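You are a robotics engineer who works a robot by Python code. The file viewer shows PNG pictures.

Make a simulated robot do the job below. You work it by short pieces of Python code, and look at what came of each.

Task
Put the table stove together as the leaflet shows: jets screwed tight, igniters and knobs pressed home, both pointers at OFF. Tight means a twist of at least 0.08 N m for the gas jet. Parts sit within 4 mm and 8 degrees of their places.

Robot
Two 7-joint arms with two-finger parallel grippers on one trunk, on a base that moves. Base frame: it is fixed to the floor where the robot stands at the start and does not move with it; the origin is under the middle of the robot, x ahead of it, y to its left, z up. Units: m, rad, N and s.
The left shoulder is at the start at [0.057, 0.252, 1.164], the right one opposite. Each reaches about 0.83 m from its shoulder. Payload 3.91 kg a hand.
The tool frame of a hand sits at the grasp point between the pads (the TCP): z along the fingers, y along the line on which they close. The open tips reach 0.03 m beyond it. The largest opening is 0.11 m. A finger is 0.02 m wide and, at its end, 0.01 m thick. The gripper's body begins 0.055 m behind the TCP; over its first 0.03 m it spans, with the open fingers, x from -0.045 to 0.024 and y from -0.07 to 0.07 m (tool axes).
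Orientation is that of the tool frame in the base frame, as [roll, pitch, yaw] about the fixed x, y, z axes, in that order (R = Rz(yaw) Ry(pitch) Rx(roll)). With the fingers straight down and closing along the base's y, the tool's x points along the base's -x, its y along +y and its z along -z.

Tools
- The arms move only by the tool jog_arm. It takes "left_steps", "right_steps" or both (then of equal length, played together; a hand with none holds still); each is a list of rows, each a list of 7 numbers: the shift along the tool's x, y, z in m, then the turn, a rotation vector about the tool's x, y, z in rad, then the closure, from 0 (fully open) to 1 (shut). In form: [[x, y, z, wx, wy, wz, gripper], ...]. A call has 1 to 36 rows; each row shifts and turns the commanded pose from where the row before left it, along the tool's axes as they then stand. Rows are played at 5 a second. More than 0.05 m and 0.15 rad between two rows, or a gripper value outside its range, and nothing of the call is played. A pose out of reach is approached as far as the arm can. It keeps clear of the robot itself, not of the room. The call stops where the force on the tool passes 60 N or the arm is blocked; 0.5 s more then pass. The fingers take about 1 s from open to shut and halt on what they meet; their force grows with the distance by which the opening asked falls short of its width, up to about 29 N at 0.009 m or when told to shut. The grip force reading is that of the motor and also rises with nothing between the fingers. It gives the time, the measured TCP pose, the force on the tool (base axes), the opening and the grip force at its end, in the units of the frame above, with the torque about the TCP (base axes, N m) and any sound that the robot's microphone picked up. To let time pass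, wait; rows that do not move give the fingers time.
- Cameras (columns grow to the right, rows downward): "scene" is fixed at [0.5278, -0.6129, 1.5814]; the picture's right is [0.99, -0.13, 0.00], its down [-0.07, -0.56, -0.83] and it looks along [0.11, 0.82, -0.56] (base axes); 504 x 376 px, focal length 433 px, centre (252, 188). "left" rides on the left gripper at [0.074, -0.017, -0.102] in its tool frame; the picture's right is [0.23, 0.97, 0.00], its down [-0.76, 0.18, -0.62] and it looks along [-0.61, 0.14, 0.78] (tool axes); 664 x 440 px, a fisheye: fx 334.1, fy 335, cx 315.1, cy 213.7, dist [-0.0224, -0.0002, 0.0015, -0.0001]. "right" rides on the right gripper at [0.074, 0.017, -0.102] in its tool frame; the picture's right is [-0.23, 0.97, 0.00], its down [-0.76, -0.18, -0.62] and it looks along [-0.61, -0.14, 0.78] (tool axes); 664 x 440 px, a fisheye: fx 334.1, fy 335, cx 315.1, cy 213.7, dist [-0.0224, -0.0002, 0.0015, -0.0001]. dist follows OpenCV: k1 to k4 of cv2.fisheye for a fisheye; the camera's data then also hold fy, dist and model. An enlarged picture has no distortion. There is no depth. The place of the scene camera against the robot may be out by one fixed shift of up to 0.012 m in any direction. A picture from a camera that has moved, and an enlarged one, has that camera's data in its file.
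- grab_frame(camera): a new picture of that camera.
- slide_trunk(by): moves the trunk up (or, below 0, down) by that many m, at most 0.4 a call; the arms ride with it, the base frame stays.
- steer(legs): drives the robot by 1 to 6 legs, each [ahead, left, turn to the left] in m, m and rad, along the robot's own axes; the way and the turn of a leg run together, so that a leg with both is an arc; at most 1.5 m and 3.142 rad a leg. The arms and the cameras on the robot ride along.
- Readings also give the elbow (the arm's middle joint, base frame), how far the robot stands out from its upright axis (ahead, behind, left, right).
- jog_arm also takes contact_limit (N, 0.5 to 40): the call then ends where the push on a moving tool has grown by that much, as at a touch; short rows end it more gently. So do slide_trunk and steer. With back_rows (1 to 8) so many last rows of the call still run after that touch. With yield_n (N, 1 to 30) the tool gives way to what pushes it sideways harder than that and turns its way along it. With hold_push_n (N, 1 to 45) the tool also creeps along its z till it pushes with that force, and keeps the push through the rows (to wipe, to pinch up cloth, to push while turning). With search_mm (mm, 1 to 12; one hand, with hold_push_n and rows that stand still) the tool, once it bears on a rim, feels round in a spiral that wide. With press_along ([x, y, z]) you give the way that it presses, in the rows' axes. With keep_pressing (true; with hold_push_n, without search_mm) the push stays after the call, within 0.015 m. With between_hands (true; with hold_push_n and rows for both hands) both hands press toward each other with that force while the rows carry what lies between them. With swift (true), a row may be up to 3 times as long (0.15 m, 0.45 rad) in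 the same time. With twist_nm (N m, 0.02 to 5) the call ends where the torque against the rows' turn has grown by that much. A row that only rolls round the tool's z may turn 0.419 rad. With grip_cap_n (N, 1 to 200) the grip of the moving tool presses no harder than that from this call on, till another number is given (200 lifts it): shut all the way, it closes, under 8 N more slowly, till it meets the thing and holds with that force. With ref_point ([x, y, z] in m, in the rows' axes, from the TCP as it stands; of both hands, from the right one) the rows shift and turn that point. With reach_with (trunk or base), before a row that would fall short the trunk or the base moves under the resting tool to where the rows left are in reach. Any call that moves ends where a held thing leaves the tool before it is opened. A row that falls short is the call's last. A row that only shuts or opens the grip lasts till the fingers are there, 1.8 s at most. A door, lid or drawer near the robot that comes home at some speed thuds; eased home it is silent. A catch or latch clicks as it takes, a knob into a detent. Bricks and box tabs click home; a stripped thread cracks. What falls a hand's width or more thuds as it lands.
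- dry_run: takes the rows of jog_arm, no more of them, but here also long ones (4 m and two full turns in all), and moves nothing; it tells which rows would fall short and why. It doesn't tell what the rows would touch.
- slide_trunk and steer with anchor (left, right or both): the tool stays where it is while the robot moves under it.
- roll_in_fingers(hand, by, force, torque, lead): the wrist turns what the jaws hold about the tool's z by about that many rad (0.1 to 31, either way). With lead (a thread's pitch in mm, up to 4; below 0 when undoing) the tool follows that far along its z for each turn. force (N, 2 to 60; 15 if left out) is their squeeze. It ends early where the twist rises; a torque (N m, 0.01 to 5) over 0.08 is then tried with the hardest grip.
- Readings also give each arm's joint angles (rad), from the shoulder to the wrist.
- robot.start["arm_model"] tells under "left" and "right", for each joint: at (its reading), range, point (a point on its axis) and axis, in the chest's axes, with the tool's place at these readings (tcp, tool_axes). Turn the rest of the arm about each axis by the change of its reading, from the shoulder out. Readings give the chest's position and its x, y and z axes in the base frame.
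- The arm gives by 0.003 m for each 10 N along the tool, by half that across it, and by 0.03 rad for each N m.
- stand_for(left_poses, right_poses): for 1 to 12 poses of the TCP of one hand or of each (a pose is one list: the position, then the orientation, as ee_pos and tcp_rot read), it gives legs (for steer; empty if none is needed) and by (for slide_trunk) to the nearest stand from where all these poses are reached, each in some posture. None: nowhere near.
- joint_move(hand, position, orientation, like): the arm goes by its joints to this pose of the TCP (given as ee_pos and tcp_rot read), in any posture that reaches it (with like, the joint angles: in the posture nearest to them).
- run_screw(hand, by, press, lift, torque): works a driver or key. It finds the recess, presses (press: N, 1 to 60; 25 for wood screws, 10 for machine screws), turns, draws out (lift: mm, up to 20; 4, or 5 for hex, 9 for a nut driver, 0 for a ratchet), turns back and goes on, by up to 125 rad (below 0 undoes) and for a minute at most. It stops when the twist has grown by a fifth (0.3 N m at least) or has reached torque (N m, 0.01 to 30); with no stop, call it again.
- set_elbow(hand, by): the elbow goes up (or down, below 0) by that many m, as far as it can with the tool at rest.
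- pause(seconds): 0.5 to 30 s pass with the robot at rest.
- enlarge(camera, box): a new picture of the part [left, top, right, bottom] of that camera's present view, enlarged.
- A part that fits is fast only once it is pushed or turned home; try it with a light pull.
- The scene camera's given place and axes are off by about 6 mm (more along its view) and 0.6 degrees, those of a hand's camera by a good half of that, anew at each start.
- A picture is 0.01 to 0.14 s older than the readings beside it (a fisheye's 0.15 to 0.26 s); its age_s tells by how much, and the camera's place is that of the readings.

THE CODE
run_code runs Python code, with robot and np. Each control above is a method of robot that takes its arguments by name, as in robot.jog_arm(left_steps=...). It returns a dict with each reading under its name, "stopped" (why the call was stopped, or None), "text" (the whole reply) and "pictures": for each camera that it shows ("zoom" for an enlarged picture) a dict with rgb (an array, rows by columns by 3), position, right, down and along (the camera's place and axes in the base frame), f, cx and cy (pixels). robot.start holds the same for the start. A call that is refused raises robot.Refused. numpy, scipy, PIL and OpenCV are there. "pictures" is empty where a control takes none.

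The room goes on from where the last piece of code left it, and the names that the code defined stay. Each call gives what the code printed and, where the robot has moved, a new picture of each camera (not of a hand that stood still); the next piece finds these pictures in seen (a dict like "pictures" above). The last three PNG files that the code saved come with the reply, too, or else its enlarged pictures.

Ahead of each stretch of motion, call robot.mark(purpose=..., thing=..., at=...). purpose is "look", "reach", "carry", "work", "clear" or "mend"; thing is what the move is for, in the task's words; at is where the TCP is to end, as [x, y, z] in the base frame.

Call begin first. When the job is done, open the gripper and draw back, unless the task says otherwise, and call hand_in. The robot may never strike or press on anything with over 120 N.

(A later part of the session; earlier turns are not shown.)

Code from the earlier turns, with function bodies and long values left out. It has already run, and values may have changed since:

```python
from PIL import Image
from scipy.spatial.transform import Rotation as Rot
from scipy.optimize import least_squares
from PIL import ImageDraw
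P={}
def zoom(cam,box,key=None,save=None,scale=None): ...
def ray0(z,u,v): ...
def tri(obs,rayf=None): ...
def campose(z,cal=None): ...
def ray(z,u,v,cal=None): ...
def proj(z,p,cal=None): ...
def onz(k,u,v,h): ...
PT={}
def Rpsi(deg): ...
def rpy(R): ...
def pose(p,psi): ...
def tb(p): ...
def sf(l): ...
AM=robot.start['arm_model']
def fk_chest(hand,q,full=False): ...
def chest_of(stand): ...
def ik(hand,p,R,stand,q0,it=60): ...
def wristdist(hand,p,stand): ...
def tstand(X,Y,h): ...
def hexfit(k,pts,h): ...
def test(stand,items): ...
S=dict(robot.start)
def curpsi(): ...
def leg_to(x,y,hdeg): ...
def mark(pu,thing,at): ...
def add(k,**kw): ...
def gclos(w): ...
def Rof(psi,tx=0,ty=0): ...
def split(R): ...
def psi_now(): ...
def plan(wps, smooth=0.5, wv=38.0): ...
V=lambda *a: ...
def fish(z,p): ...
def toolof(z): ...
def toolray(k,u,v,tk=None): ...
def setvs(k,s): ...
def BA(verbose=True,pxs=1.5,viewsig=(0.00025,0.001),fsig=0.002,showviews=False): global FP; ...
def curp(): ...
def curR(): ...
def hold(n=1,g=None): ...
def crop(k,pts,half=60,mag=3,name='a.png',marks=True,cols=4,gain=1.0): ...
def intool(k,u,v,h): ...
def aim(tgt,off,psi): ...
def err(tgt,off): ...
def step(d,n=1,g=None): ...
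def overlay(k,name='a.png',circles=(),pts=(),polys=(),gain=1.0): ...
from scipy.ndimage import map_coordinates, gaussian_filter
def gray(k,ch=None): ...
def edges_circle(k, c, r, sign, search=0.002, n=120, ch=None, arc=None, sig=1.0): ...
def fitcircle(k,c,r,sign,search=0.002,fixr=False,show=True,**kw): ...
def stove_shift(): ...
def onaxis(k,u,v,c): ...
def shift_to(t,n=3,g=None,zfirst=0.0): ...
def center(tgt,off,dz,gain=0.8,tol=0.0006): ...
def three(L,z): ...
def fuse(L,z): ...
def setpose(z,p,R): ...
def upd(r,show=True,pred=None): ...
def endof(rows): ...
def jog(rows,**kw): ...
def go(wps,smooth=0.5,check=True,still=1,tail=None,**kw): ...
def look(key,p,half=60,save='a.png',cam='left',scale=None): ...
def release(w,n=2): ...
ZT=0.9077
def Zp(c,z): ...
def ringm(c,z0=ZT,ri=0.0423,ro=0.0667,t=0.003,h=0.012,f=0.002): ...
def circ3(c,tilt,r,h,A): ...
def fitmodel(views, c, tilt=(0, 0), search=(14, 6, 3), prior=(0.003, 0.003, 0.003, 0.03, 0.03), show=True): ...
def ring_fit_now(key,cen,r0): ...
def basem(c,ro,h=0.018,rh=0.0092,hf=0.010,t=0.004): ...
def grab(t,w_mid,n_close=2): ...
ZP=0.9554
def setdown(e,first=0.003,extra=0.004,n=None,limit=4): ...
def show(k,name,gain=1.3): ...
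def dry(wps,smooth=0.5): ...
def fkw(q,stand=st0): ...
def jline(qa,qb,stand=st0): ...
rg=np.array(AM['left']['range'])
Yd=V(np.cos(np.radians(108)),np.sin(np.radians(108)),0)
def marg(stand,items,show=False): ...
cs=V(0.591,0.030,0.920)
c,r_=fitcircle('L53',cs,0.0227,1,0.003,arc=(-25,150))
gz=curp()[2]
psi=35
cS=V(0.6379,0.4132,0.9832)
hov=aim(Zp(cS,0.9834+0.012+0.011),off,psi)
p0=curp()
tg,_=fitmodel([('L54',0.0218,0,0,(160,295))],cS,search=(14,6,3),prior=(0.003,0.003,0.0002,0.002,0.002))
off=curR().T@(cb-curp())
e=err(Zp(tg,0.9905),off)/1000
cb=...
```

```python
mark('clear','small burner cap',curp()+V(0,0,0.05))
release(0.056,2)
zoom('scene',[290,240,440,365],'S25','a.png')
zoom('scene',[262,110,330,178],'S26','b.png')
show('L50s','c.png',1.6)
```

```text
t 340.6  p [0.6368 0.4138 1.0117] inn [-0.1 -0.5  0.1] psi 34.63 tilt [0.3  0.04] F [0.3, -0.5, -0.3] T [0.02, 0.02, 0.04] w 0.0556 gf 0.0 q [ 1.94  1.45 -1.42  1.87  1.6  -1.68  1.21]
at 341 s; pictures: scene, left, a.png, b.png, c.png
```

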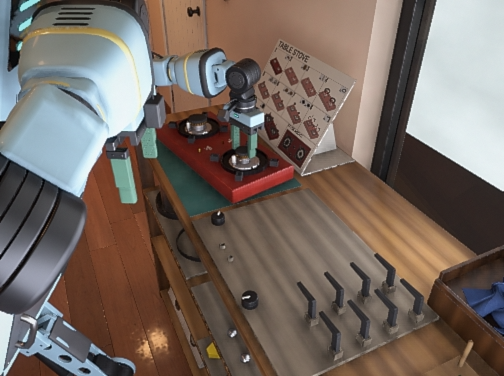

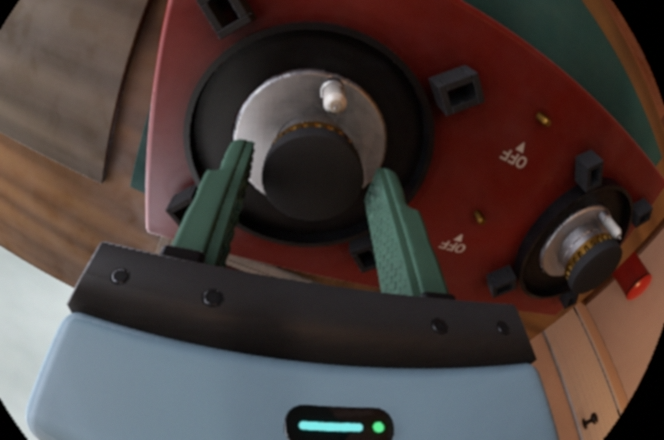

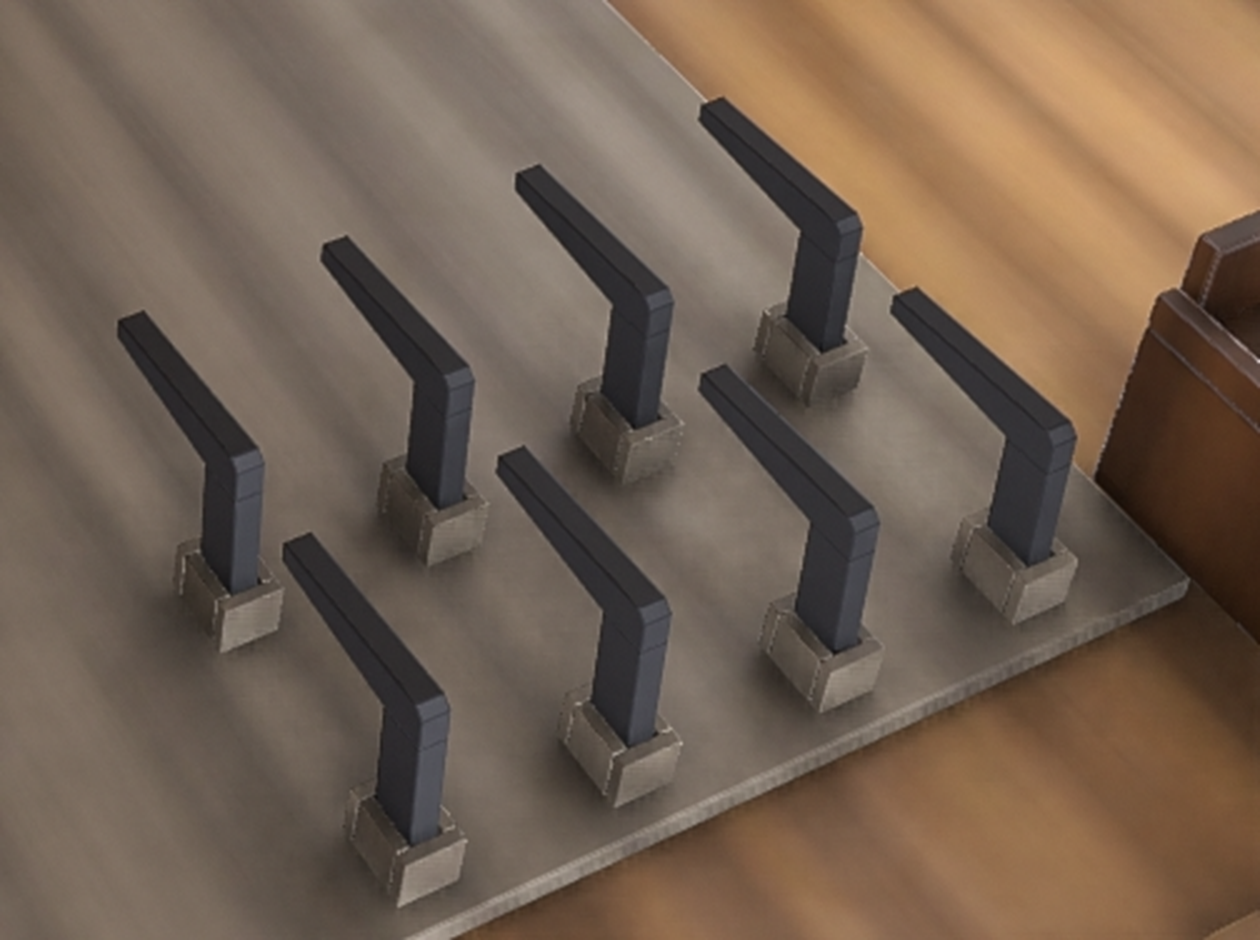

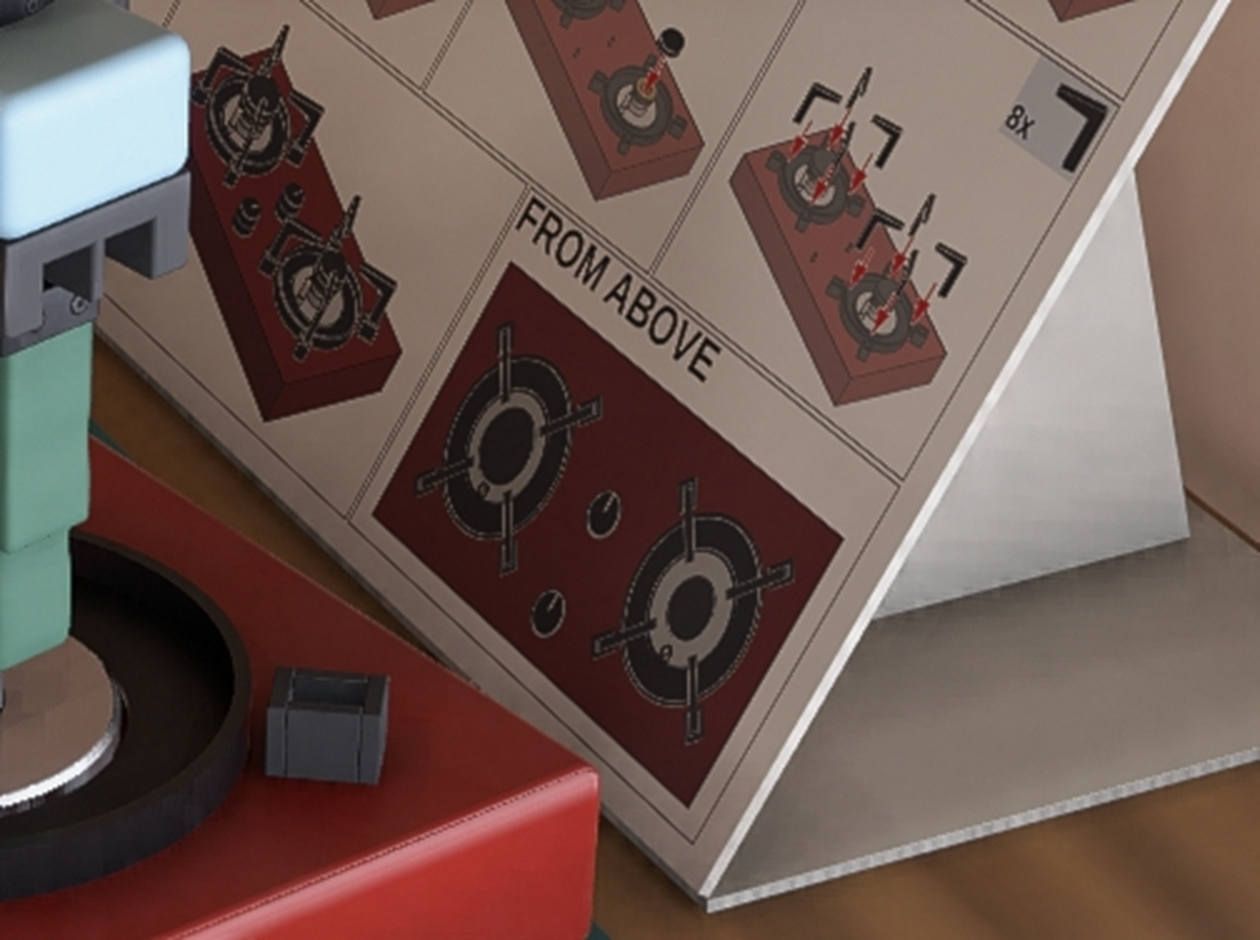

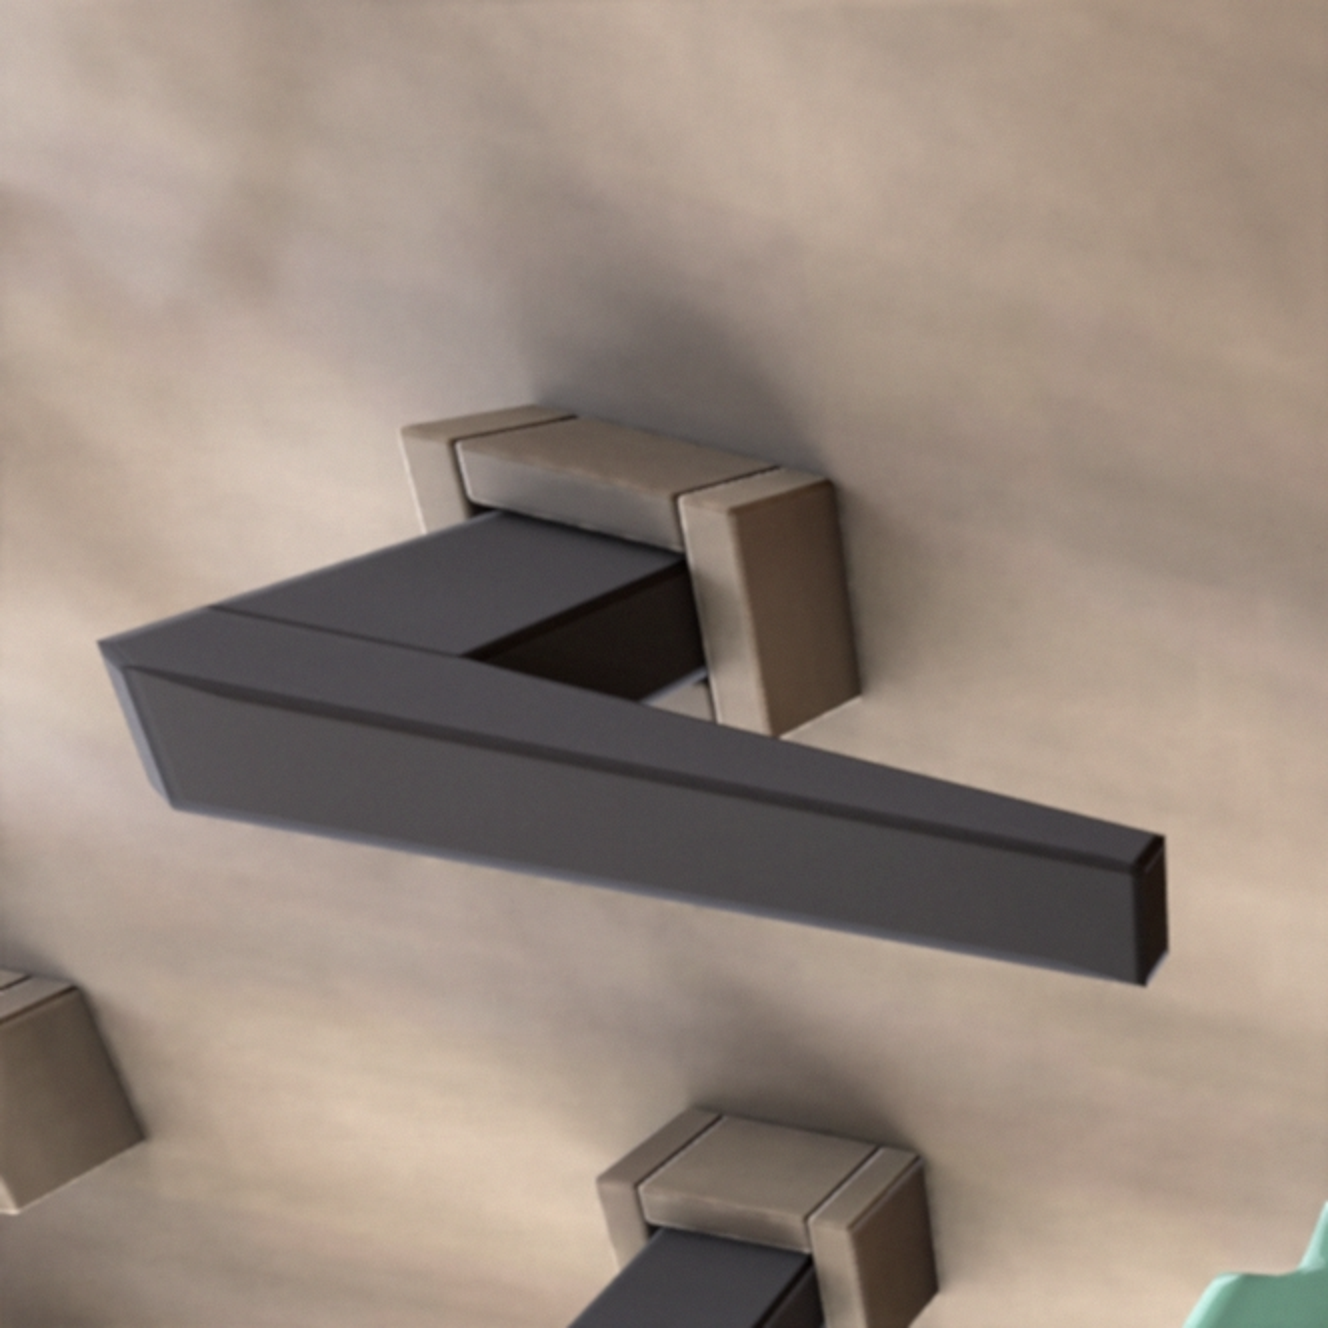

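```python
SH=dict(H=0.055,Hl=0.043,L=0.053,ht=0.005,ch=0.003,t=0.008,w=0.014,hu=0.0115,hv=0.0085,hh=0.016)
def spts(s):
    d={}
    for n,sg in (('n',1),('f',-1)):   # v=+t/2 is the -X' side when u=+Y'
        v=sg*s['t']/2;w2=s['w']/2
        d['A'+n]=(-w2+s['ch'],v,s['H']);d['B'+n]=(-w2,v,s['H']-s['ch']);d['C'+n]=(-w2,v,s['Hl']);d['D'+n]=(w2,v,s['Hl']);d['E'+n]=(s['L'],v,s['H']);d['F'+n]=(s['L'],v,s['H']-s['ht'])
        for m,su in (('b',-1),('f',1)):
            d['hT'+n+m]=(su*s['hu'],sg*s['hv'],s['hh']);d['hB'+n+m]=(su*s['hu'],sg*s['hv'],0)
    return {k:np.array(v) for k,v in d.items()}
OB=[('L43b',0,dict(An=(312,820),Af=(313,930),Bn=(260,800),Bf=(265,911),Cn=(255,730),Dn=(470,720),En=(1179,785),Ef=(1168,895),Fn=(1160,740),hTnb=(166,453),hTnf=(497,451),hTfb=(176,677),hTff=(499,677),hBnb=(182,362),hBnf=(497,362))),
('L43c',1,dict(An=(343,483),Af=(345,554),Bn=(306,468),Cn=(303,396),Dn=(462,388),En=(984,451),Ef=(976,521),Fn=(972,407),hTnb=(233,151),hTnf=(481,148),hTfb=(240,295),hTff=(482,293),hBnb=(246,53),hBnf=(482,54))),
('L43c',2,dict(An=(360,992),Af=(362,1046),Bn=(327,975),Cn=(326,903),Dn=(466,893),En=(929,958),Ef=(923,1014),Fn=(919,913),hTnb=(262,650),hTnf=(483,647),hTfb=(270,768),hTff=(484,765),hBnb=(273,548),hBnf=(482,549))),
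('L50s',2,dict(An=(125,666),Af=(174,807),Bn=(98,641),Cn=(212,606),Dn=(462,656),En=(1138,866),Ef=(1144,986),Fn=(1163,834),Ff=(1168,955),hTnb=(401,432),hTnf=(735,512),hTff=(773,737),hBnf=(833,481),hBff=(861,697),hBnb=(535,404))),
('S25',0,dict(An=(232,455),Af=(256,446),Bn=(237,472),Bf=(263,461),En=(118,320),Ef=(143,311),hTnb=(219,611),hTfb=(283,587),hBnb=(220,652),hBfb=(277,628))),
('S25',1,dict(An=(443,374),Af=(468,365),En=(322,246),Ef=(347,236),hTnb=(429,527),hTfb=(488,504),hBnb=(427,567),hBfb=(481,544))),
('S25',2,dict(An=(645,296),Af=(668,287),En=(516,175),Ef=(541,165),hTnb=(628,445),hTfb=(684,422),hBnb=(624,485),hBfb=(675,463))),
('S25',3,dict(An=(835,222),Af=(857,213),En=(700,106),Ef=(724,97),hTnb=(815,368),hTfb=(869,348),hBnb=(808,405),hBfb=(859,385))),
('S25',4,dict(An=(415,704),Af=(443,694),En=(283,543),Ef=(311,532),hTnb=(399,865),hTfb=(467,839),hBnb=(397,907),hBfb=(461,880))),
('S25',5,dict(An=(638,608),Af=(665,597),En=(498,457),Ef=(524,446),hTnb=(620,766),hTfb=(683,741),hBnb=(614,806),hBfb=(674,781))),
('S25',6,dict(An=(848,517),Af=(873,507),En=(700,375),Ef=(725,365),hTnb=(826,672),hTfb=(886,648),hBnb=(819,712),hBfb=(875,688))),
('S25',7,dict(An=(1046,431),Af=(1070,421),En=(891,297),Ef=(917,287),hTnb=(1022,584),hTfb=(1077,561),hBnb=(1015,622),hBfb=(1066,601)))]
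keys=list(SH);views=['L43','L50','S25']
def Rs(yaw,lean,roll=0): return Rot.from_euler('ZYX',[yaw,lean,roll],degrees=True).as_matrix()
def unpack(x):
    s=dict(zip(keys,x[:10]/1000));g=x[10:15];vo=x[15:24].reshape(3,3)/1000;sp=x[24:].reshape(8,5);return s,g,vo,sp
def hold_c(g,i):
    a=np.radians(g[2]);return V(g[0],g[1],0)/1000+V(0,0,ZT)+(i%4)*g[3]/1000*V(np.sin(a),-np.cos(a),0)-(i//4)*g[4]/1000*V(np.cos(a),np.sin(a),0)
def res(x):
    s,g,vo,sp=unpack(x);d=spts(s);R_=[]
    for k,i,o in OB:
        c0=hold_c(g,i);vi=[k.startswith(v) for v in views].index(True)
        for n,uv in o.items():
            p=c0+Rs(g[2],0)@d[n] if n[0]=='h' else c0+Rs(g[2],0)@V(sp[i,0],sp[i,1],0)/1000+Rs(g[2]+sp[i,2],sp[i,3],sp[i,4])@d[n]
            R_+=list((proj(P[k],p+vo[vi])-uv)/2.5)
    return np.r_[R_,vo[0]*1000/3,vo[1]*1000/0.5,vo[2]*1000/2,(sp/[0.6,0.4,1.5,6,2]).ravel()]
x0=np.r_[[SH[k]*1000 for k in keys],706,-104,108,61.3,77,np.zeros(9),np.zeros(40)]
so=least_squares(res,x0,loss='soft_l1');s,g,vo,sp=unpack(so.x)
print({k:round(v*1000,2) for k,v in s.items()},g,vo*1000,np.round(sp,2),np.sqrt(np.mean(so.fun**2)),sep='\n')
```

```text
{'H': np.float64(57.29), 'Hl': np.float64(45.49), 'L': np.float64(49.28), 'ht': np.float64(5.8), 'ch': np.float64(2.78), 't': np.float64(7.73), 'w': np.float64(13.41), 'hu': np.float64(11.18), 'hv': np.float64(8.36), 'hh': np.float64(15.23)}
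[ 707.5284 -104.6031  108.1829   61.646    77.7194]
[[ 1.2052 -0.725   4.9327]
 [ 0.0212 -0.0737  1.1337]
 [-0.92    2.1995 -1.2593]]
[[-0.84 -0.02 -0.1   4.65 -0.47]
 [-0.49  0.07  0.18  4.28 -0.4 ]
 [-0.52  0.06  0.02  4.33 -0.17]
 [-0.16  0.01  0.47  3.9  -0.25]
 [-0.06  0.03  0.16  3.85 -0.37]
 [-0.15  0.02  0.34  3.98 -0.35]
 [-0.16  0.03  0.51  4.03 -0.56]
 [-0.1   0.03  0.47  4.13 -0.67]]
0.6430521852557152
at 341 s; pictures: none, as the robot has not moved
```

```python
HC=[hold_c(g,i) for i in range(8)];print(np.round(HC,4))
items=[('sup%d'%i,Zp(f,0.97),-72) for i,f in enumerate(HC)]+[('sup%dup'%i,Zp(HC[i],1.06),-72) for i in (3,7)]
for b in 'LS':
    for s_,ps in (('bl',74),('fl',164),('fr',-106),('br',-16)): items.append(('h%s_%s'%(b,s_),Zp(PT['h%s_%s'%(b,s_)],1.06),ps))
def marg(stand,items,show=False):
    ms=[]
    for n,p,ps in items:
        seed=np.array([2.0,1.8,-1.55,1.8,1.6,-1.6,0.]);
        cp,cR=chest_of(stand);sh=cp+cR@np.array(AM['left']['point'][1]);d=p-sh;az=np.degrees(np.arctan2(d[1],d[0]));ha=np.degrees(np.arccos(min(1,np.linalg.norm(d[:2])/0.655)))
        seed[1]=np.pi/2-np.radians(stand[2]+90-(az+ha));seed[3]=2*np.radians(ha);seed[6]=np.clip(np.radians((ps-(az-ha)+6+180)%360-180),-2.9,2.9)
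        q,e=ik('left',p,Rpsi(ps),stand,np.clip(seed,rg[:,0],rg[:,1]),it=14)
        m=np.minimum(q-rg[:,0],rg[:,1]-q);ms.append(m.min()-20*e)
        if show: print('  %-7s %5d'%(n,ps),np.round(q,2),'e %.3f'%e,'wd %.3f'%wristdist('left',p,stand),'m %.2f j%d'%(m.min(),m.argmin()+1),'elb',np.round(fkw(q,stand)[2],2))
    return np.array(ms)
for stand in [tstand(0.185,-0.105,-22),tstand(0.2,-0.13,-15)]:
    print(stand);marg(stand,items,True)
```

```text
[[ 0.7075 -0.1046  0.9077]
 [ 0.7661 -0.0854  0.9077]
 [ 0.8247 -0.0661  0.9077]
 [ 0.8832 -0.0469  0.9077]
 [ 0.7318 -0.1784  0.9077]
 [ 0.7903 -0.1592  0.9077]
 [ 0.8489 -0.14    0.9077]
 [ 0.9075 -0.1207  0.9077]]
(np.float64(0.20839223992397288), np.float64(-0.042692790251625846), -22)
  sup0      -72 [ 2.02  0.58 -1.62  1.8   1.59 -1.53  0.35] e 0.000 wd 0.445 m 0.47 j6 elb [0.69 0.2  1.17]
  sup1      -72 [ 2.01  0.61 -1.61  1.63  1.59 -1.54  0.15] e 0.000 wd 0.482 m 0.47 j6 elb [0.69 0.21 1.17]
  sup2      -72 [ 2.01  0.6  -1.61  1.42  1.59 -1.55 -0.05] e 0.000 wd 0.524 m 0.46 j6 elb [0.69 0.21 1.17]
  sup3      -72 [ 2.    0.55 -1.6   1.15  1.59 -1.55 -0.27] e 0.000 wd 0.569 m 0.46 j6 elb [0.69 0.19 1.17]
  sup4      -72 [ 2.01  0.35 -1.62  1.49  1.6  -1.54  0.27] e 0.000 wd 0.511 m 0.47 j6 elb [0.69 0.13 1.17]
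  sup5      -72 [ 2.01  0.37 -1.61  1.31  1.59 -1.54  0.07] e 0.000 wd 0.544 m 0.46 j6 elb [0.69 0.13 1.17]
  sup6      -72 [ 2.    0.34 -1.6   1.07  1.59 -1.55 -0.14] e 0.000 wd 0.581 m 0.46 j6 elb [0.69 0.12 1.17]
  sup7      -72 [ 1.99  0.23 -1.58  0.69  1.58 -1.56 -0.41] e 0.000 wd 0.622 m 0.45 j6 elb [0.68 0.09 1.16]
  sup3up    -72 [ 2.16  0.53 -1.6   1.11  1.67 -1.68 -0.29] e 0.000 wd 0.576 m 0.33 j6 elb [0.69 0.19 1.21]
  sup7up    -72 [ 2.13  0.2  -1.58  0.61  1.63 -1.69 -0.45] e 0.000 wd 0.628 m 0.31 j6 elb [0.67 0.08 1.21]
  hL_bl      74 [ 1.72  2.16 -1.31  1.07  1.69 -1.67  0.61] e 0.000 wd 0.582 m 0.33 j6 elb [0.32 0.5  1.22]
  hL_fl     164 [ 1.8   2.54 -1.38  1.54  1.73 -1.65  2.26] e 0.000 wd 0.501 m 0.02 j2 elb [0.2  0.46 1.22]
  hL_fr    -106 [ 1.83  2.54 -1.32  1.92  1.75 -1.68 -2.05] e 0.000 wd 0.416 m 0.03 j2 elb [0.2  0.46 1.21]
  hL_br     -16 [ 1.74  2.19 -1.27  1.5   1.71 -1.67 -0.56] e 0.000 wd 0.510 m 0.34 j6 elb [0.31 0.5  1.21]
  hS_bl      74 [ 1.79  2.05 -1.22  1.76  1.7  -1.72  1.41] e 0.000 wd 0.455 m 0.29 j6 elb [0.36 0.5  1.2 ]
  hS_fl     164 [ 1.58  2.43 -1.18  2.19  1.89 -1.48  3.  ] e 0.018 wd 0.346 m 0.00 j7 elb [0.25 0.47 1.27]
  hS_fr    -106 [ 1.85  2.02 -1.17  2.29  1.8  -1.74 -1.17] e 0.000 wd 0.319 m 0.22 j4 elb [0.36 0.5  1.19]
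  hS_br     -16 [ 1.93  1.8  -1.26  1.85  1.65 -1.81  0.17] e 0.000 wd 0.433 m 0.20 j6 elb [0.44 0.49 1.18]
(np.float64(0.23038351252777386), np.float64(-0.06183394824338048), -15)
  sup0      -72 [ 2.02  0.46 -1.62  1.79  1.59 -1.53  0.33] e 0.000 wd 0.447 m 0.48 j6 elb [0.68 0.2  1.17]
  sup1      -72 [ 2.01  0.49 -1.62  1.62  1.59 -1.54  0.14] e 0.000 wd 0.485 m 0.47 j6 elb [0.68 0.21 1.17]
  sup2      -72 [ 2.01  0.48 -1.61  1.41  1.59 -1.54 -0.07] e 0.000 wd 0.527 m 0.46 j6 elb [0.68 0.21 1.17]
  sup3      -72 [ 2.    0.42 -1.6   1.13  1.59 -1.55 -0.29] e 0.000 wd 0.573 m 0.46 j6 elb [0.68 0.19 1.17]
  sup4      -72 [ 2.02  0.23 -1.62  1.48  1.6  -1.53  0.25] e 0.000 wd 0.513 m 0.48 j6 elb [0.68 0.13 1.17]
  sup5      -72 [ 2.01  0.25 -1.61  1.3   1.6  -1.54  0.06] e 0.000 wd 0.546 m 0.47 j6 elb [0.68 0.13 1.17]
  sup6      -72 [ 2.    0.22 -1.6   1.05  1.59 -1.55 -0.16] e 0.000 wd 0.584 m 0.46 j6 elb [0.68 0.12 1.17]
  sup7      -72 [ 1.99  0.1  -1.58  0.65  1.58 -1.56 -0.44] e 0.000 wd 0.625 m 0.45 j6 elb [0.67 0.08 1.16]
  sup3up    -72 [ 2.15  0.4  -1.59  1.09  1.68 -1.68 -0.31] e 0.000 wd 0.579 m 0.33 j6 elb [0.68 0.18 1.21]
  sup7up    -72 [ 2.13  0.06 -1.57  0.57  1.64 -1.69 -0.48] e 0.000 wd 0.631 m 0.31 j6 elb [0.67 0.07 1.21]
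  hL_bl      74 [ 1.72  2.02 -1.23  1.04  1.62 -1.71  0.6 ] e 0.000 wd 0.586 m 0.29 j6 elb [0.32 0.5  1.21]
  hL_fl     164 [ 1.76  2.41 -1.35  1.52  1.74 -1.64  2.26] e 0.000 wd 0.505 m 0.15 j2 elb [0.2  0.46 1.22]
  hL_fr    -106 [ 1.79  2.41 -1.29  1.9   1.76 -1.66 -2.06] e 0.000 wd 0.420 m 0.16 j2 elb [0.2  0.46 1.22]
  hL_br     -16 [ 1.76  2.04 -1.23  1.48  1.66 -1.72 -0.56] e 0.000 wd 0.514 m 0.29 j6 elb [0.31 0.49 1.2 ]
  hS_bl      74 [ 1.86  1.9  -1.23  1.74  1.65 -1.78  1.41] e 0.000 wd 0.460 m 0.23 j6 elb [0.36 0.5  1.19]
  hS_fl     164 [ 1.59  2.28 -1.12  2.18  1.86 -1.53  3.  ] e 0.021 wd 0.351 m 0.00 j7 elb [0.25 0.47 1.25]
  hS_fr    -106 [ 1.92  1.88 -1.21  2.27  1.78 -1.78 -1.17] e 0.000 wd 0.324 m 0.23 j6 elb [0.36 0.5  1.18]
  hS_br     -16 [ 2.02  1.66 -1.34  1.83  1.64 -1.82  0.16] e 0.000 wd 0.439 m 0.18 j6 elb [0.44 0.49 1.17]
at 341 s; pictures: none, as the robot has not moved
```

```python
print({k:np.round(PT[k],4) for k in PT if k.startswith('h')})
look('L56a',Zp(PT['hS_fl'],0.96),40,None);look('L56b',Zp(PT['hS_fr'],0.96),40,None);look('L56c',Zp(PT['hL_fr'],0.96),37,None)
show('L56a','a.png',2.5);show('L56b','b.png',2.5)
```

```text
{'hS_fr': array([0.6154, 0.3323, 0.9653]), 'hS_fl': array([0.5577, 0.4355, 0.9653]), 'hS_br': array([0.7178, 0.3902, 0.9653]), 'hS_bl': array([0.6608, 0.4941, 0.9653]), 'hL_fr': array([0.494 , 0.551 , 0.9654]), 'hL_br': array([0.5977, 0.6081, 0.9653]), 'hL_bl': array([0.5396, 0.7129, 0.9653]), 'hL_fl': array([0.4368, 0.655 , 0.9653])}
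at 341 s; pictures: a.png, b.png
```

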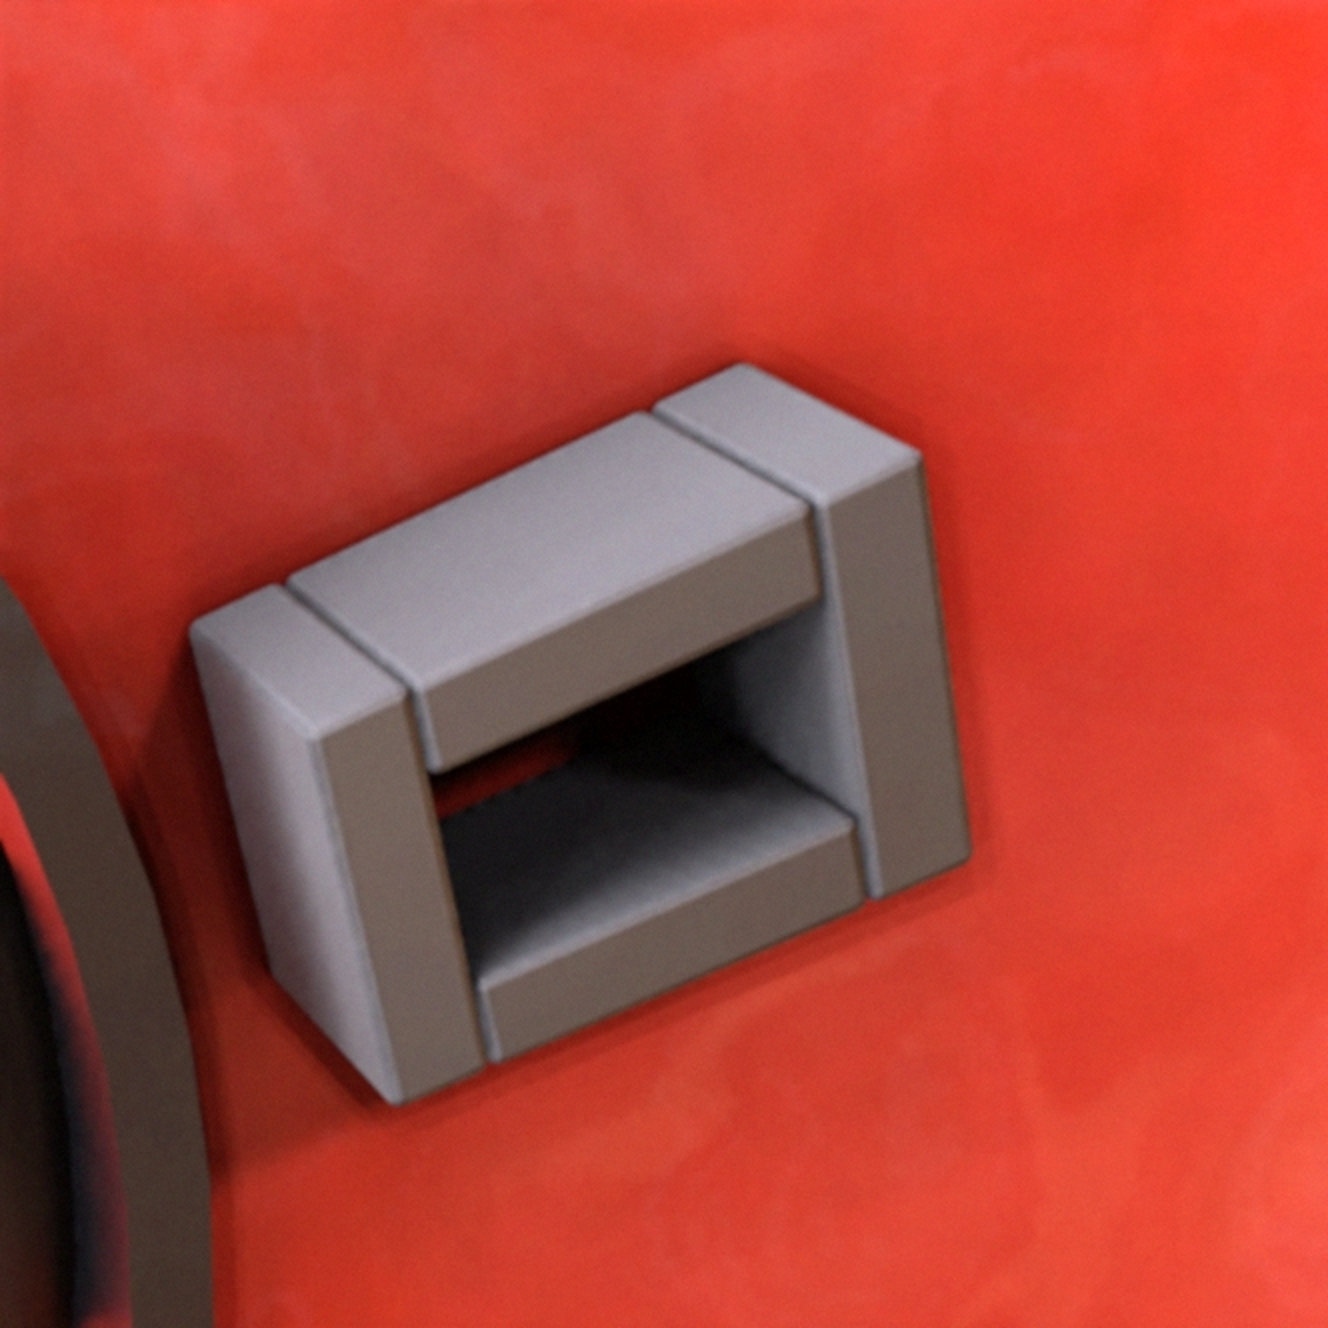

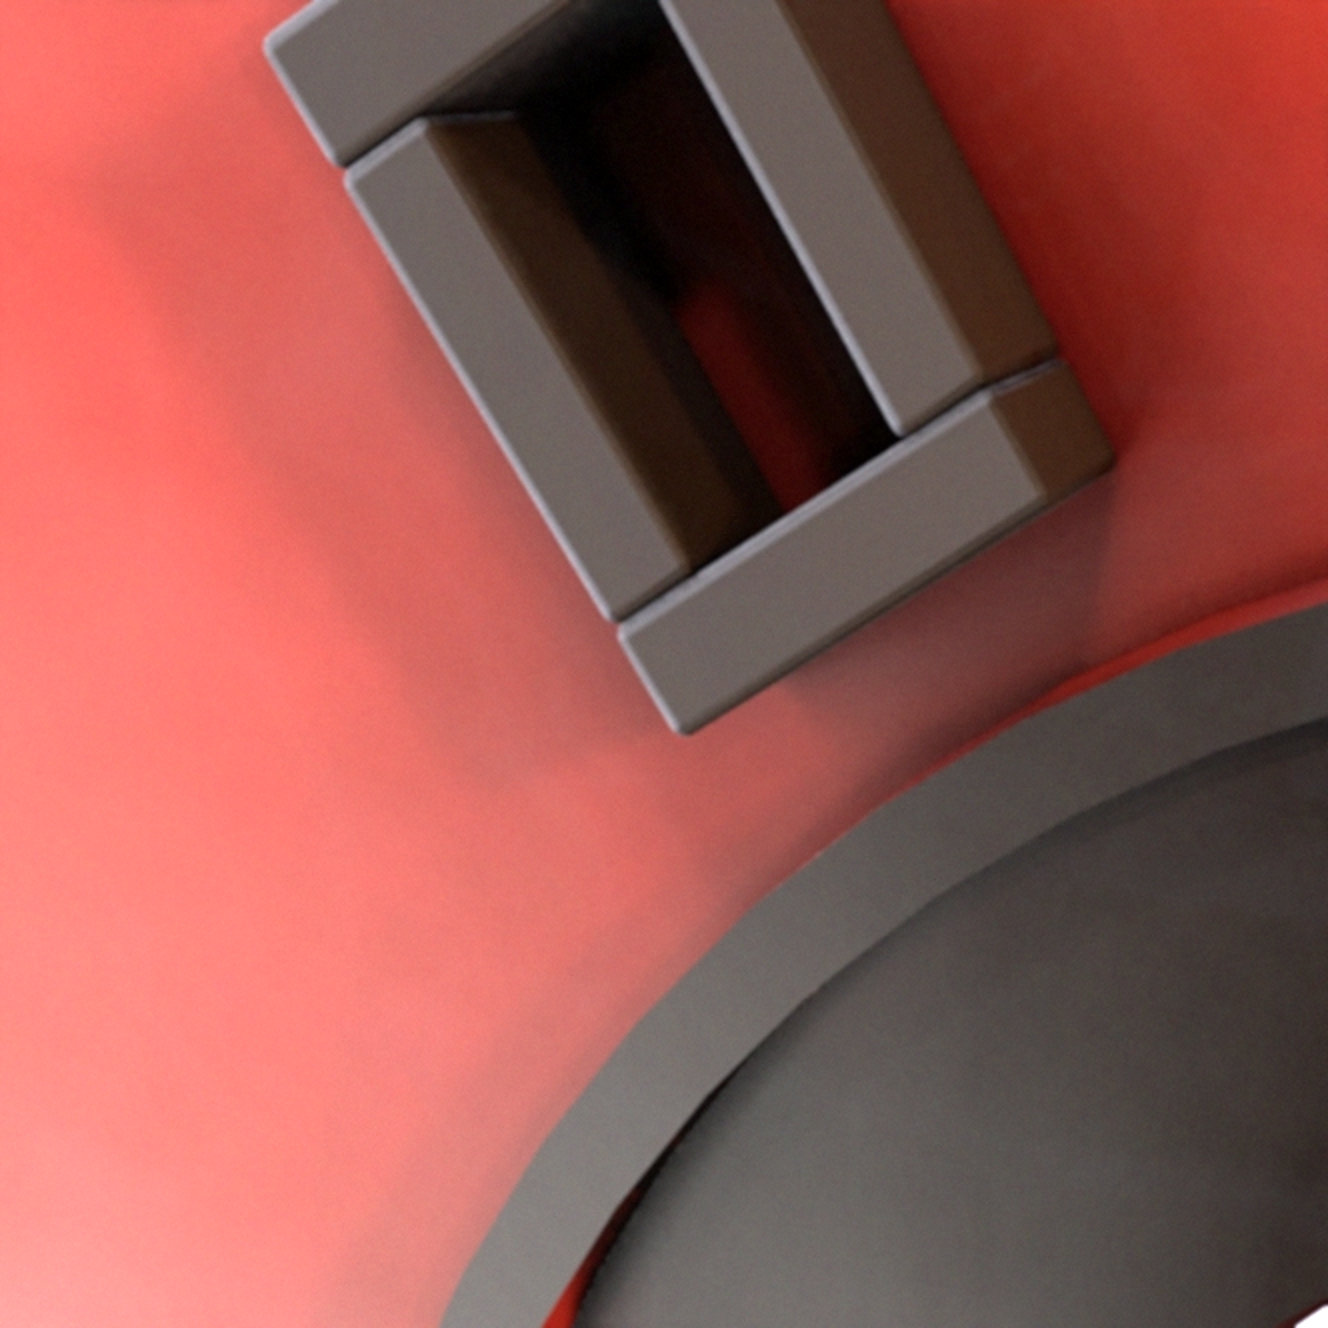

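```python
from scipy.spatial import ConvexHull
def box(lo,hi): return np.array([[x,y,z] for x in (lo[0],hi[0]) for y in (lo[1],hi[1]) for z in (lo[2],hi[2])],float)
def rect(a,b,z): 
    q=[(-a,-b,z),(a,-b,z),(a,b,z),(-a,b,z)];return [(q[i],q[(i+1)%4]) for i in range(4)]
SK=dict(a=0.0115,b=0.0085,ia=0.0075,ib=0.0045,h=0.016)
def sockmodel(k=None):
    k=k or SK;a,b,ia,ib,h=[k[n] for n in ('a','b','ia','ib','h')]
    ed=rect(a,b,0)+rect(ia,ib,0)+rect(a,b,-h)+[((x,y,0),(x,y,-h)) for x in (-a,a) for y in (-b,b)]
    so=[box((-a,-b,-h),(-ia,b,0)),box((ia,-b,-h),(a,b,0)),box((-a,-b,-h),(a,-ib,0)),box((-a,ib,-h),(a,b,0))]
    return np.array(ed,float),so
SP=dict(H=0.0575,Hl=0.0455,L=0.0495,ht=0.006,ch=0.003,t=0.008,w=0.014)
def supmodel(s=None,zmin=0.0):
    s=s or SP;w=s['w']/2;t=s['t']/2;H=s['H']
    pr=[(-w,zmin),(-w,H-s['ch']),(-w+s['ch'],H),(s['L'],H),(s['L'],H-s['ht']),(w,s['Hl']+0.0012),(w,zmin)]
    ed=[]
    for i in range(len(pr)):
        p,q=pr[i],pr[(i+1)%len(pr)]
        for y in (-t,t): ed.append(((p[0],y,p[1]),(q[0],y,q[1])))
        if i!=5: ed.append(((p[0],-t,p[1]),(p[0],t,p[1])))
    so=[box((-w,-t,zmin),(w,t,s['Hl']+0.002)),np.array([(x,y,z) for x,z in [(-w,s['Hl'])]+pr[1:5] for y in (-t,t)])]
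    return np.array(ed,float),so
def fingers(z,m=0.0007):
    w=z['w']/2;out=[]
    for sg in (-1,1):
        for lo,hi in (((-0.01-m,w-m*0.3,0.007),(0.01+m,w+0.0105+m,0.03+m)),((-0.0105-m,w-m*0.3,-0.06),(0.0105+m,w+0.0165+m,0.009+m))):
            b=box(lo,hi);b[:,1]*=sg;b[:,1]+=0.0003;out.append(z['tp']+b@z['tR'].T)
    out.append(z['tp']+box((-0.045,-0.07,-0.085),(0.026,0.07,-0.053))@z['tR'].T)
    return out
def hidden(o,Q,solids,shr):
    hid=np.zeros(len(Q),bool);D=Q-o
    for vs in solids:
        E=ConvexHull(vs).equations;a=E[:,:3]@o+E[:,3]+shr;b=D@E[:,:3].T
        with np.errstate(divide='ignore',invalid='ignore'): t=-a/b
        tin=np.where(b<0,t,-np.inf).max(1);tout=np.where(b>0,t,np.inf).min(1)
        hid|=(tin<tout)&(tin<1)&(tout>0)
    return hid
def place(model,c,R): return c+model[0]@R.T,[c+v@R.T for v in model[1]]
def visible(k,ed,so,occ,n=0.0008):
    z=P[k];o,_=campose(z);I=[];T=[]
    for i,(a,b) in enumerate(ed):
        Ln=np.linalg.norm(b-a);m=max(2,int((Ln-0.0016)/n));tt=np.linspace(0.0008/Ln,1-0.0008/Ln,m);I+=[i]*m;T+=list(tt)
    I=np.array(I);T=np.array(T);Q=ed[I,0]+(ed[I,1]-ed[I,0])*T[:,None]
    ok=~hidden(o,Q,so,0.00003)&~hidden(o,Q,occ,0.0)
    return I[ok],T[ok]
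_gc={}
def chans(k):
    if k not in _gc or _gc[k][0] is not P[k]:
        _gc.clear();rgb=P[k]['rgb'].astype(float);_gc[k]=(P[k],[gaussian_filter(np.sqrt(rgb[...,i]+4)*14,1.0) for i in range(3)])
    return _gc[k][1]
def fitedges(k,fn,x0,sig,occ=(),search=(16,8,4),thr=0.35,use=None,show=True):
    # fn(x)->(edges,solids) in world
    z=P[k];s=z['disp'];x=np.array(x0,float);x0=x.copy();sig=np.array(sig,float);C=chans(k)
    for sr in search:
        ed,so=fn(x);I,T=visible(k,ed,so,list(occ))
        if use is not None: m=np.isin(I,use);I,T=I[m],T[m]
        pt=lambda ed,T=T,I=I: ed[I,0]+(ed[I,1]-ed[I,0])*T[:,None]
        uv=proj(z,pt(ed));tg=proj(z,pt(ed,T+0.01))-uv;n=np.c_[tg[:,1],-tg[:,0]];n/=np.linalg.norm(n,axis=1)[:,None]
        ts=np.linspace(-sr,sr,49);Q=(uv[:,None]+ts[None,:,None]*n[:,None])/s
        ok=(Q.min((1,2))>2)&(Q[...,0].max(1)<C[0].shape[1]-3)&(Q[...,1].max(1)<C[0].shape[0]-3)
        d=np.sqrt(sum(np.gradient(map_coordinates(g_,[Q[...,1]-.5,Q[...,0]-.5],order=3,prefilter=False),axis=1)**2 for g_ in C)/3)/(ts[1]-ts[0])
        i=(d*np.exp(-0.5*(ts/sr)**2)).argmax(1);ok&=(i>0)&(i<48)&(d.max(1)>thr)
        E=(uv+ts[i][:,None]*n)[ok];n=n[ok];I2,T2=I[ok],T[ok]
        f=lambda x: np.r_[((proj(z,pt(fn(x)[0],T2,I2))-E)*n).sum(1)/3,(x-x0)/sig]
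        so_=least_squares(f,x,loss='cauchy',x_scale=sig);x=so_.x
    if show: print(k,'fit',np.round(x,2),'n',len(E),'med px %.2f'%(3*np.median(np.abs(so_.fun))))
    return x
def coarse(k,fn,x0,idx,rng,occ=(),st=0.35,use=None):
    z=P[k];s=z['disp'];C=chans(k);gy=[np.gradient(gaussian_filter(c_,1.2)) for c_ in C]
    ed,so=fn(np.array(x0,float));I,T=visible(k,ed,so,list(occ))
    if use is not None: m=np.isin(I,use);I,T=I[m],T[m]
    Q=ed[I,0]+(ed[I,1]-ed[I,0])*T[:,None];uv=proj(z,Q);tg=proj(z,Q+(ed[I,1]-ed[I,0])*0.01)-uv;n=np.c_[tg[:,1],-tg[:,0]];n/=np.linalg.norm(n,axis=1)[:,None]
    J=[]
    for j in idx:
        x=np.array(x0,float);x[j]+=1;e2=fn(x)[0];J.append(proj(z,e2[I,0]+(e2[I,1]-e2[I,0])*T[:,None])-uv)
    gr=np.arange(-rng,rng+1e-6,st);A,B=[a.ravel() for a in np.meshgrid(gr,gr)]
    U=(uv[None]+A[:,None,None]*J[0][None]+B[:,None,None]*J[1][None])/s
    d=np.sqrt(sum((map_coordinates(g_[1],[U[...,1]-.5,U[...,0]-.5],order=1)*n[:,0]+map_coordinates(g_[0],[U[...,1]-.5,U[...,0]-.5],order=1)*n[:,1])**2 for g_ in gy))
    b=np.sqrt(d).mean(1).argmax();x=np.array(x0,float);x[idx[0]]+=A[b];x[idx[1]]+=B[b];return x
def draw(k,objs,name='a.png',gain=2.2,occ=(),box_=None,hid=(),out=900):
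    z=P[k];s=z['disp'];im=Image.fromarray((255*np.clip(z['rgb']/255*gain,0,1)**0.8).astype(np.uint8)).resize((int(z['rgb'].shape[1]*s),int(z['rgb'].shape[0]*s)),Image.BICUBIC);d=ImageDraw.Draw(im)
    alls=[v for o in objs for v in o[1]]
    for (ed,so),col in zip(objs,[(0,255,255),(255,255,0),(0,255,0)]):
        I,T=visible(k,ed,alls,list(occ))
        for u,v in proj(z,ed[I,0]+(ed[I,1]-ed[I,0])*T[:,None]): d.ellipse([u-1.5,v-1.5,u+1.5,v+1.5],fill=col)
    if box_: im=im.crop(box_)
    if out and im.width>out: im=im.resize((out,int(im.height*out/im.width)),Image.LANCZOS)
    im.save(name)
def sockfn(x): return place(sockmodel(),x[:3]/1000,Rs(x[3],0))
def sockfn2(x): return place(sockmodel(dict(zip(('a','b','ia','ib','h'),x[4:]/1000))),x[:3]/1000,Rs(x[3],0))
for k,n,ya in (('L56a','hS_fl',164),('L56b','hS_fr',-106),('L56c','hL_fr',-106)):
    x=coarse(k,sockfn,np.r_[PT[n]*1000,ya],(0,1),3)
    x=fitedges(k,sockfn2,np.r_[x,11.5,8.5,7.5,4.5,16],[2,2,0.05,3,1,1,1,1,1],search=(24,12,6))
    if k=='L56a': draw(k,[sockfn2(x)])
```

```text
L56a fit [558.1  436.17 965.32 164.35  11.23   8.06   7.49   4.66  16.31] n 235 med px 0.93
L56b fit [ 615.41  333.19  965.34 -105.76   11.35    8.2     7.36    4.42   15.73] n 179 med px 0.34
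L56c fit [ 494.78  549.7   965.39 -105.43   11.12    8.09    7.72    4.67   15.92] n 232 med px 1.04
at 341 s; pictures: a.png
```

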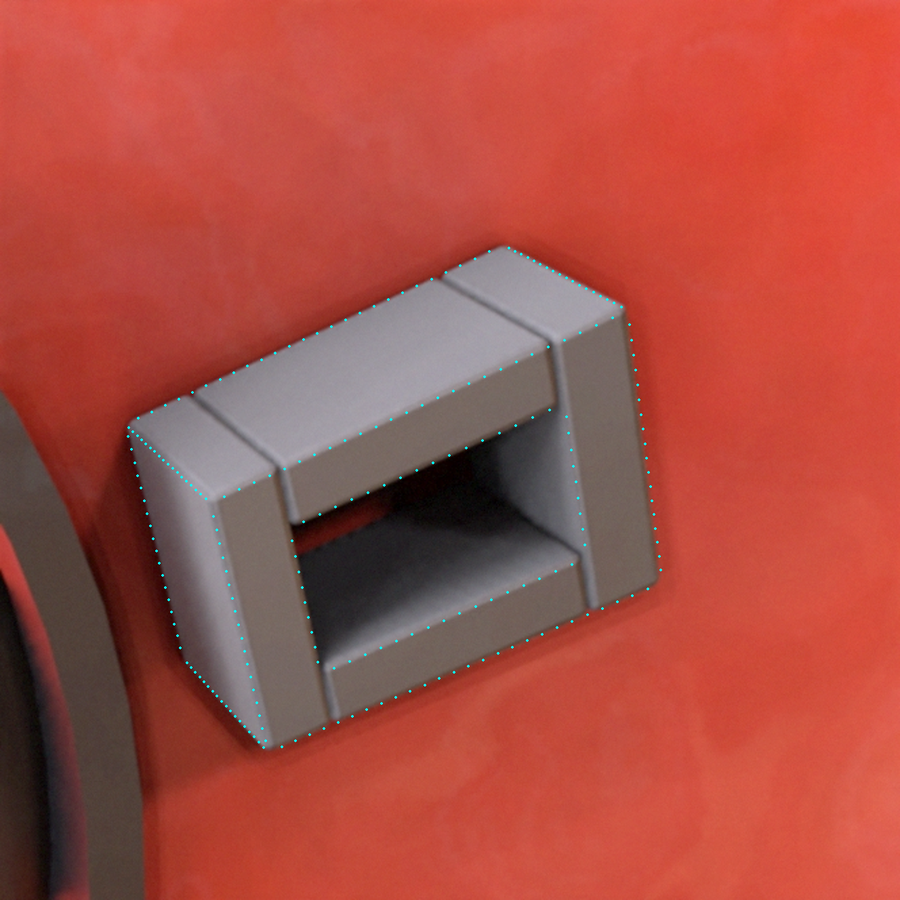

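```python
SK.update(a=0.01125,b=0.0082,ia=0.0075,ib=0.00455)
def supfn(x): return place(supmodel(),x[:3]/1000,Rs(*x[3:6]))
def tilt_of(yaw,lean): return (np.radians(lean)*np.cos(np.radians(yaw+90)),np.radians(lean)*np.sin(np.radians(yaw+90)))
GD=0.060
def suppose(i): return np.r_[(HC[i]-0.0004*Yd)*1000,108.3,4.1,0]
def grasp_of(x,up=0.0):
    R=Rs(*x[3:6]);return x[:3]/1000+R@V(0,0,GD+up)
xs=suppose(0);t=grasp_of(xs,0.008)
mark('reach','pan support',grasp_of(xs))
p0=curp()
go([dict(p=Zp(p0,1.055),v=0.12),dict(p=V(0.655,0.30,1.07),psi=12),dict(p=V(0.69,-0.02,1.055),psi=-60,w=0.028),dict(p=grasp_of(xs,0.055),psi=-71.7,tilt=tilt_of(108.3,4.1)),dict(p=t,v=0.1)],still=3)
z=look('L57',grasp_of(xs,-0.025),100,None)
draw('L57',[supfn(xs),sockfn(np.r_[HC[0]*1000+V(0,0,16),108.2])],occ=fingers(z),out=None)
```

```text
t 345.7  p [ 0.7098 -0.1012  0.9813] inn [ 3.8 -0.8  6. ] psi -71.31 tilt [-3.97 -1.24] F [-0.4, 0.2, 0.3] T [0.01, 0.02, 0.02] w 0.0281 gf 0.2 q [ 1.92  0.08 -1.45  1.11  1.46 -1.58 -0.04]
at 346 s; pictures: scene, left, a.png
```

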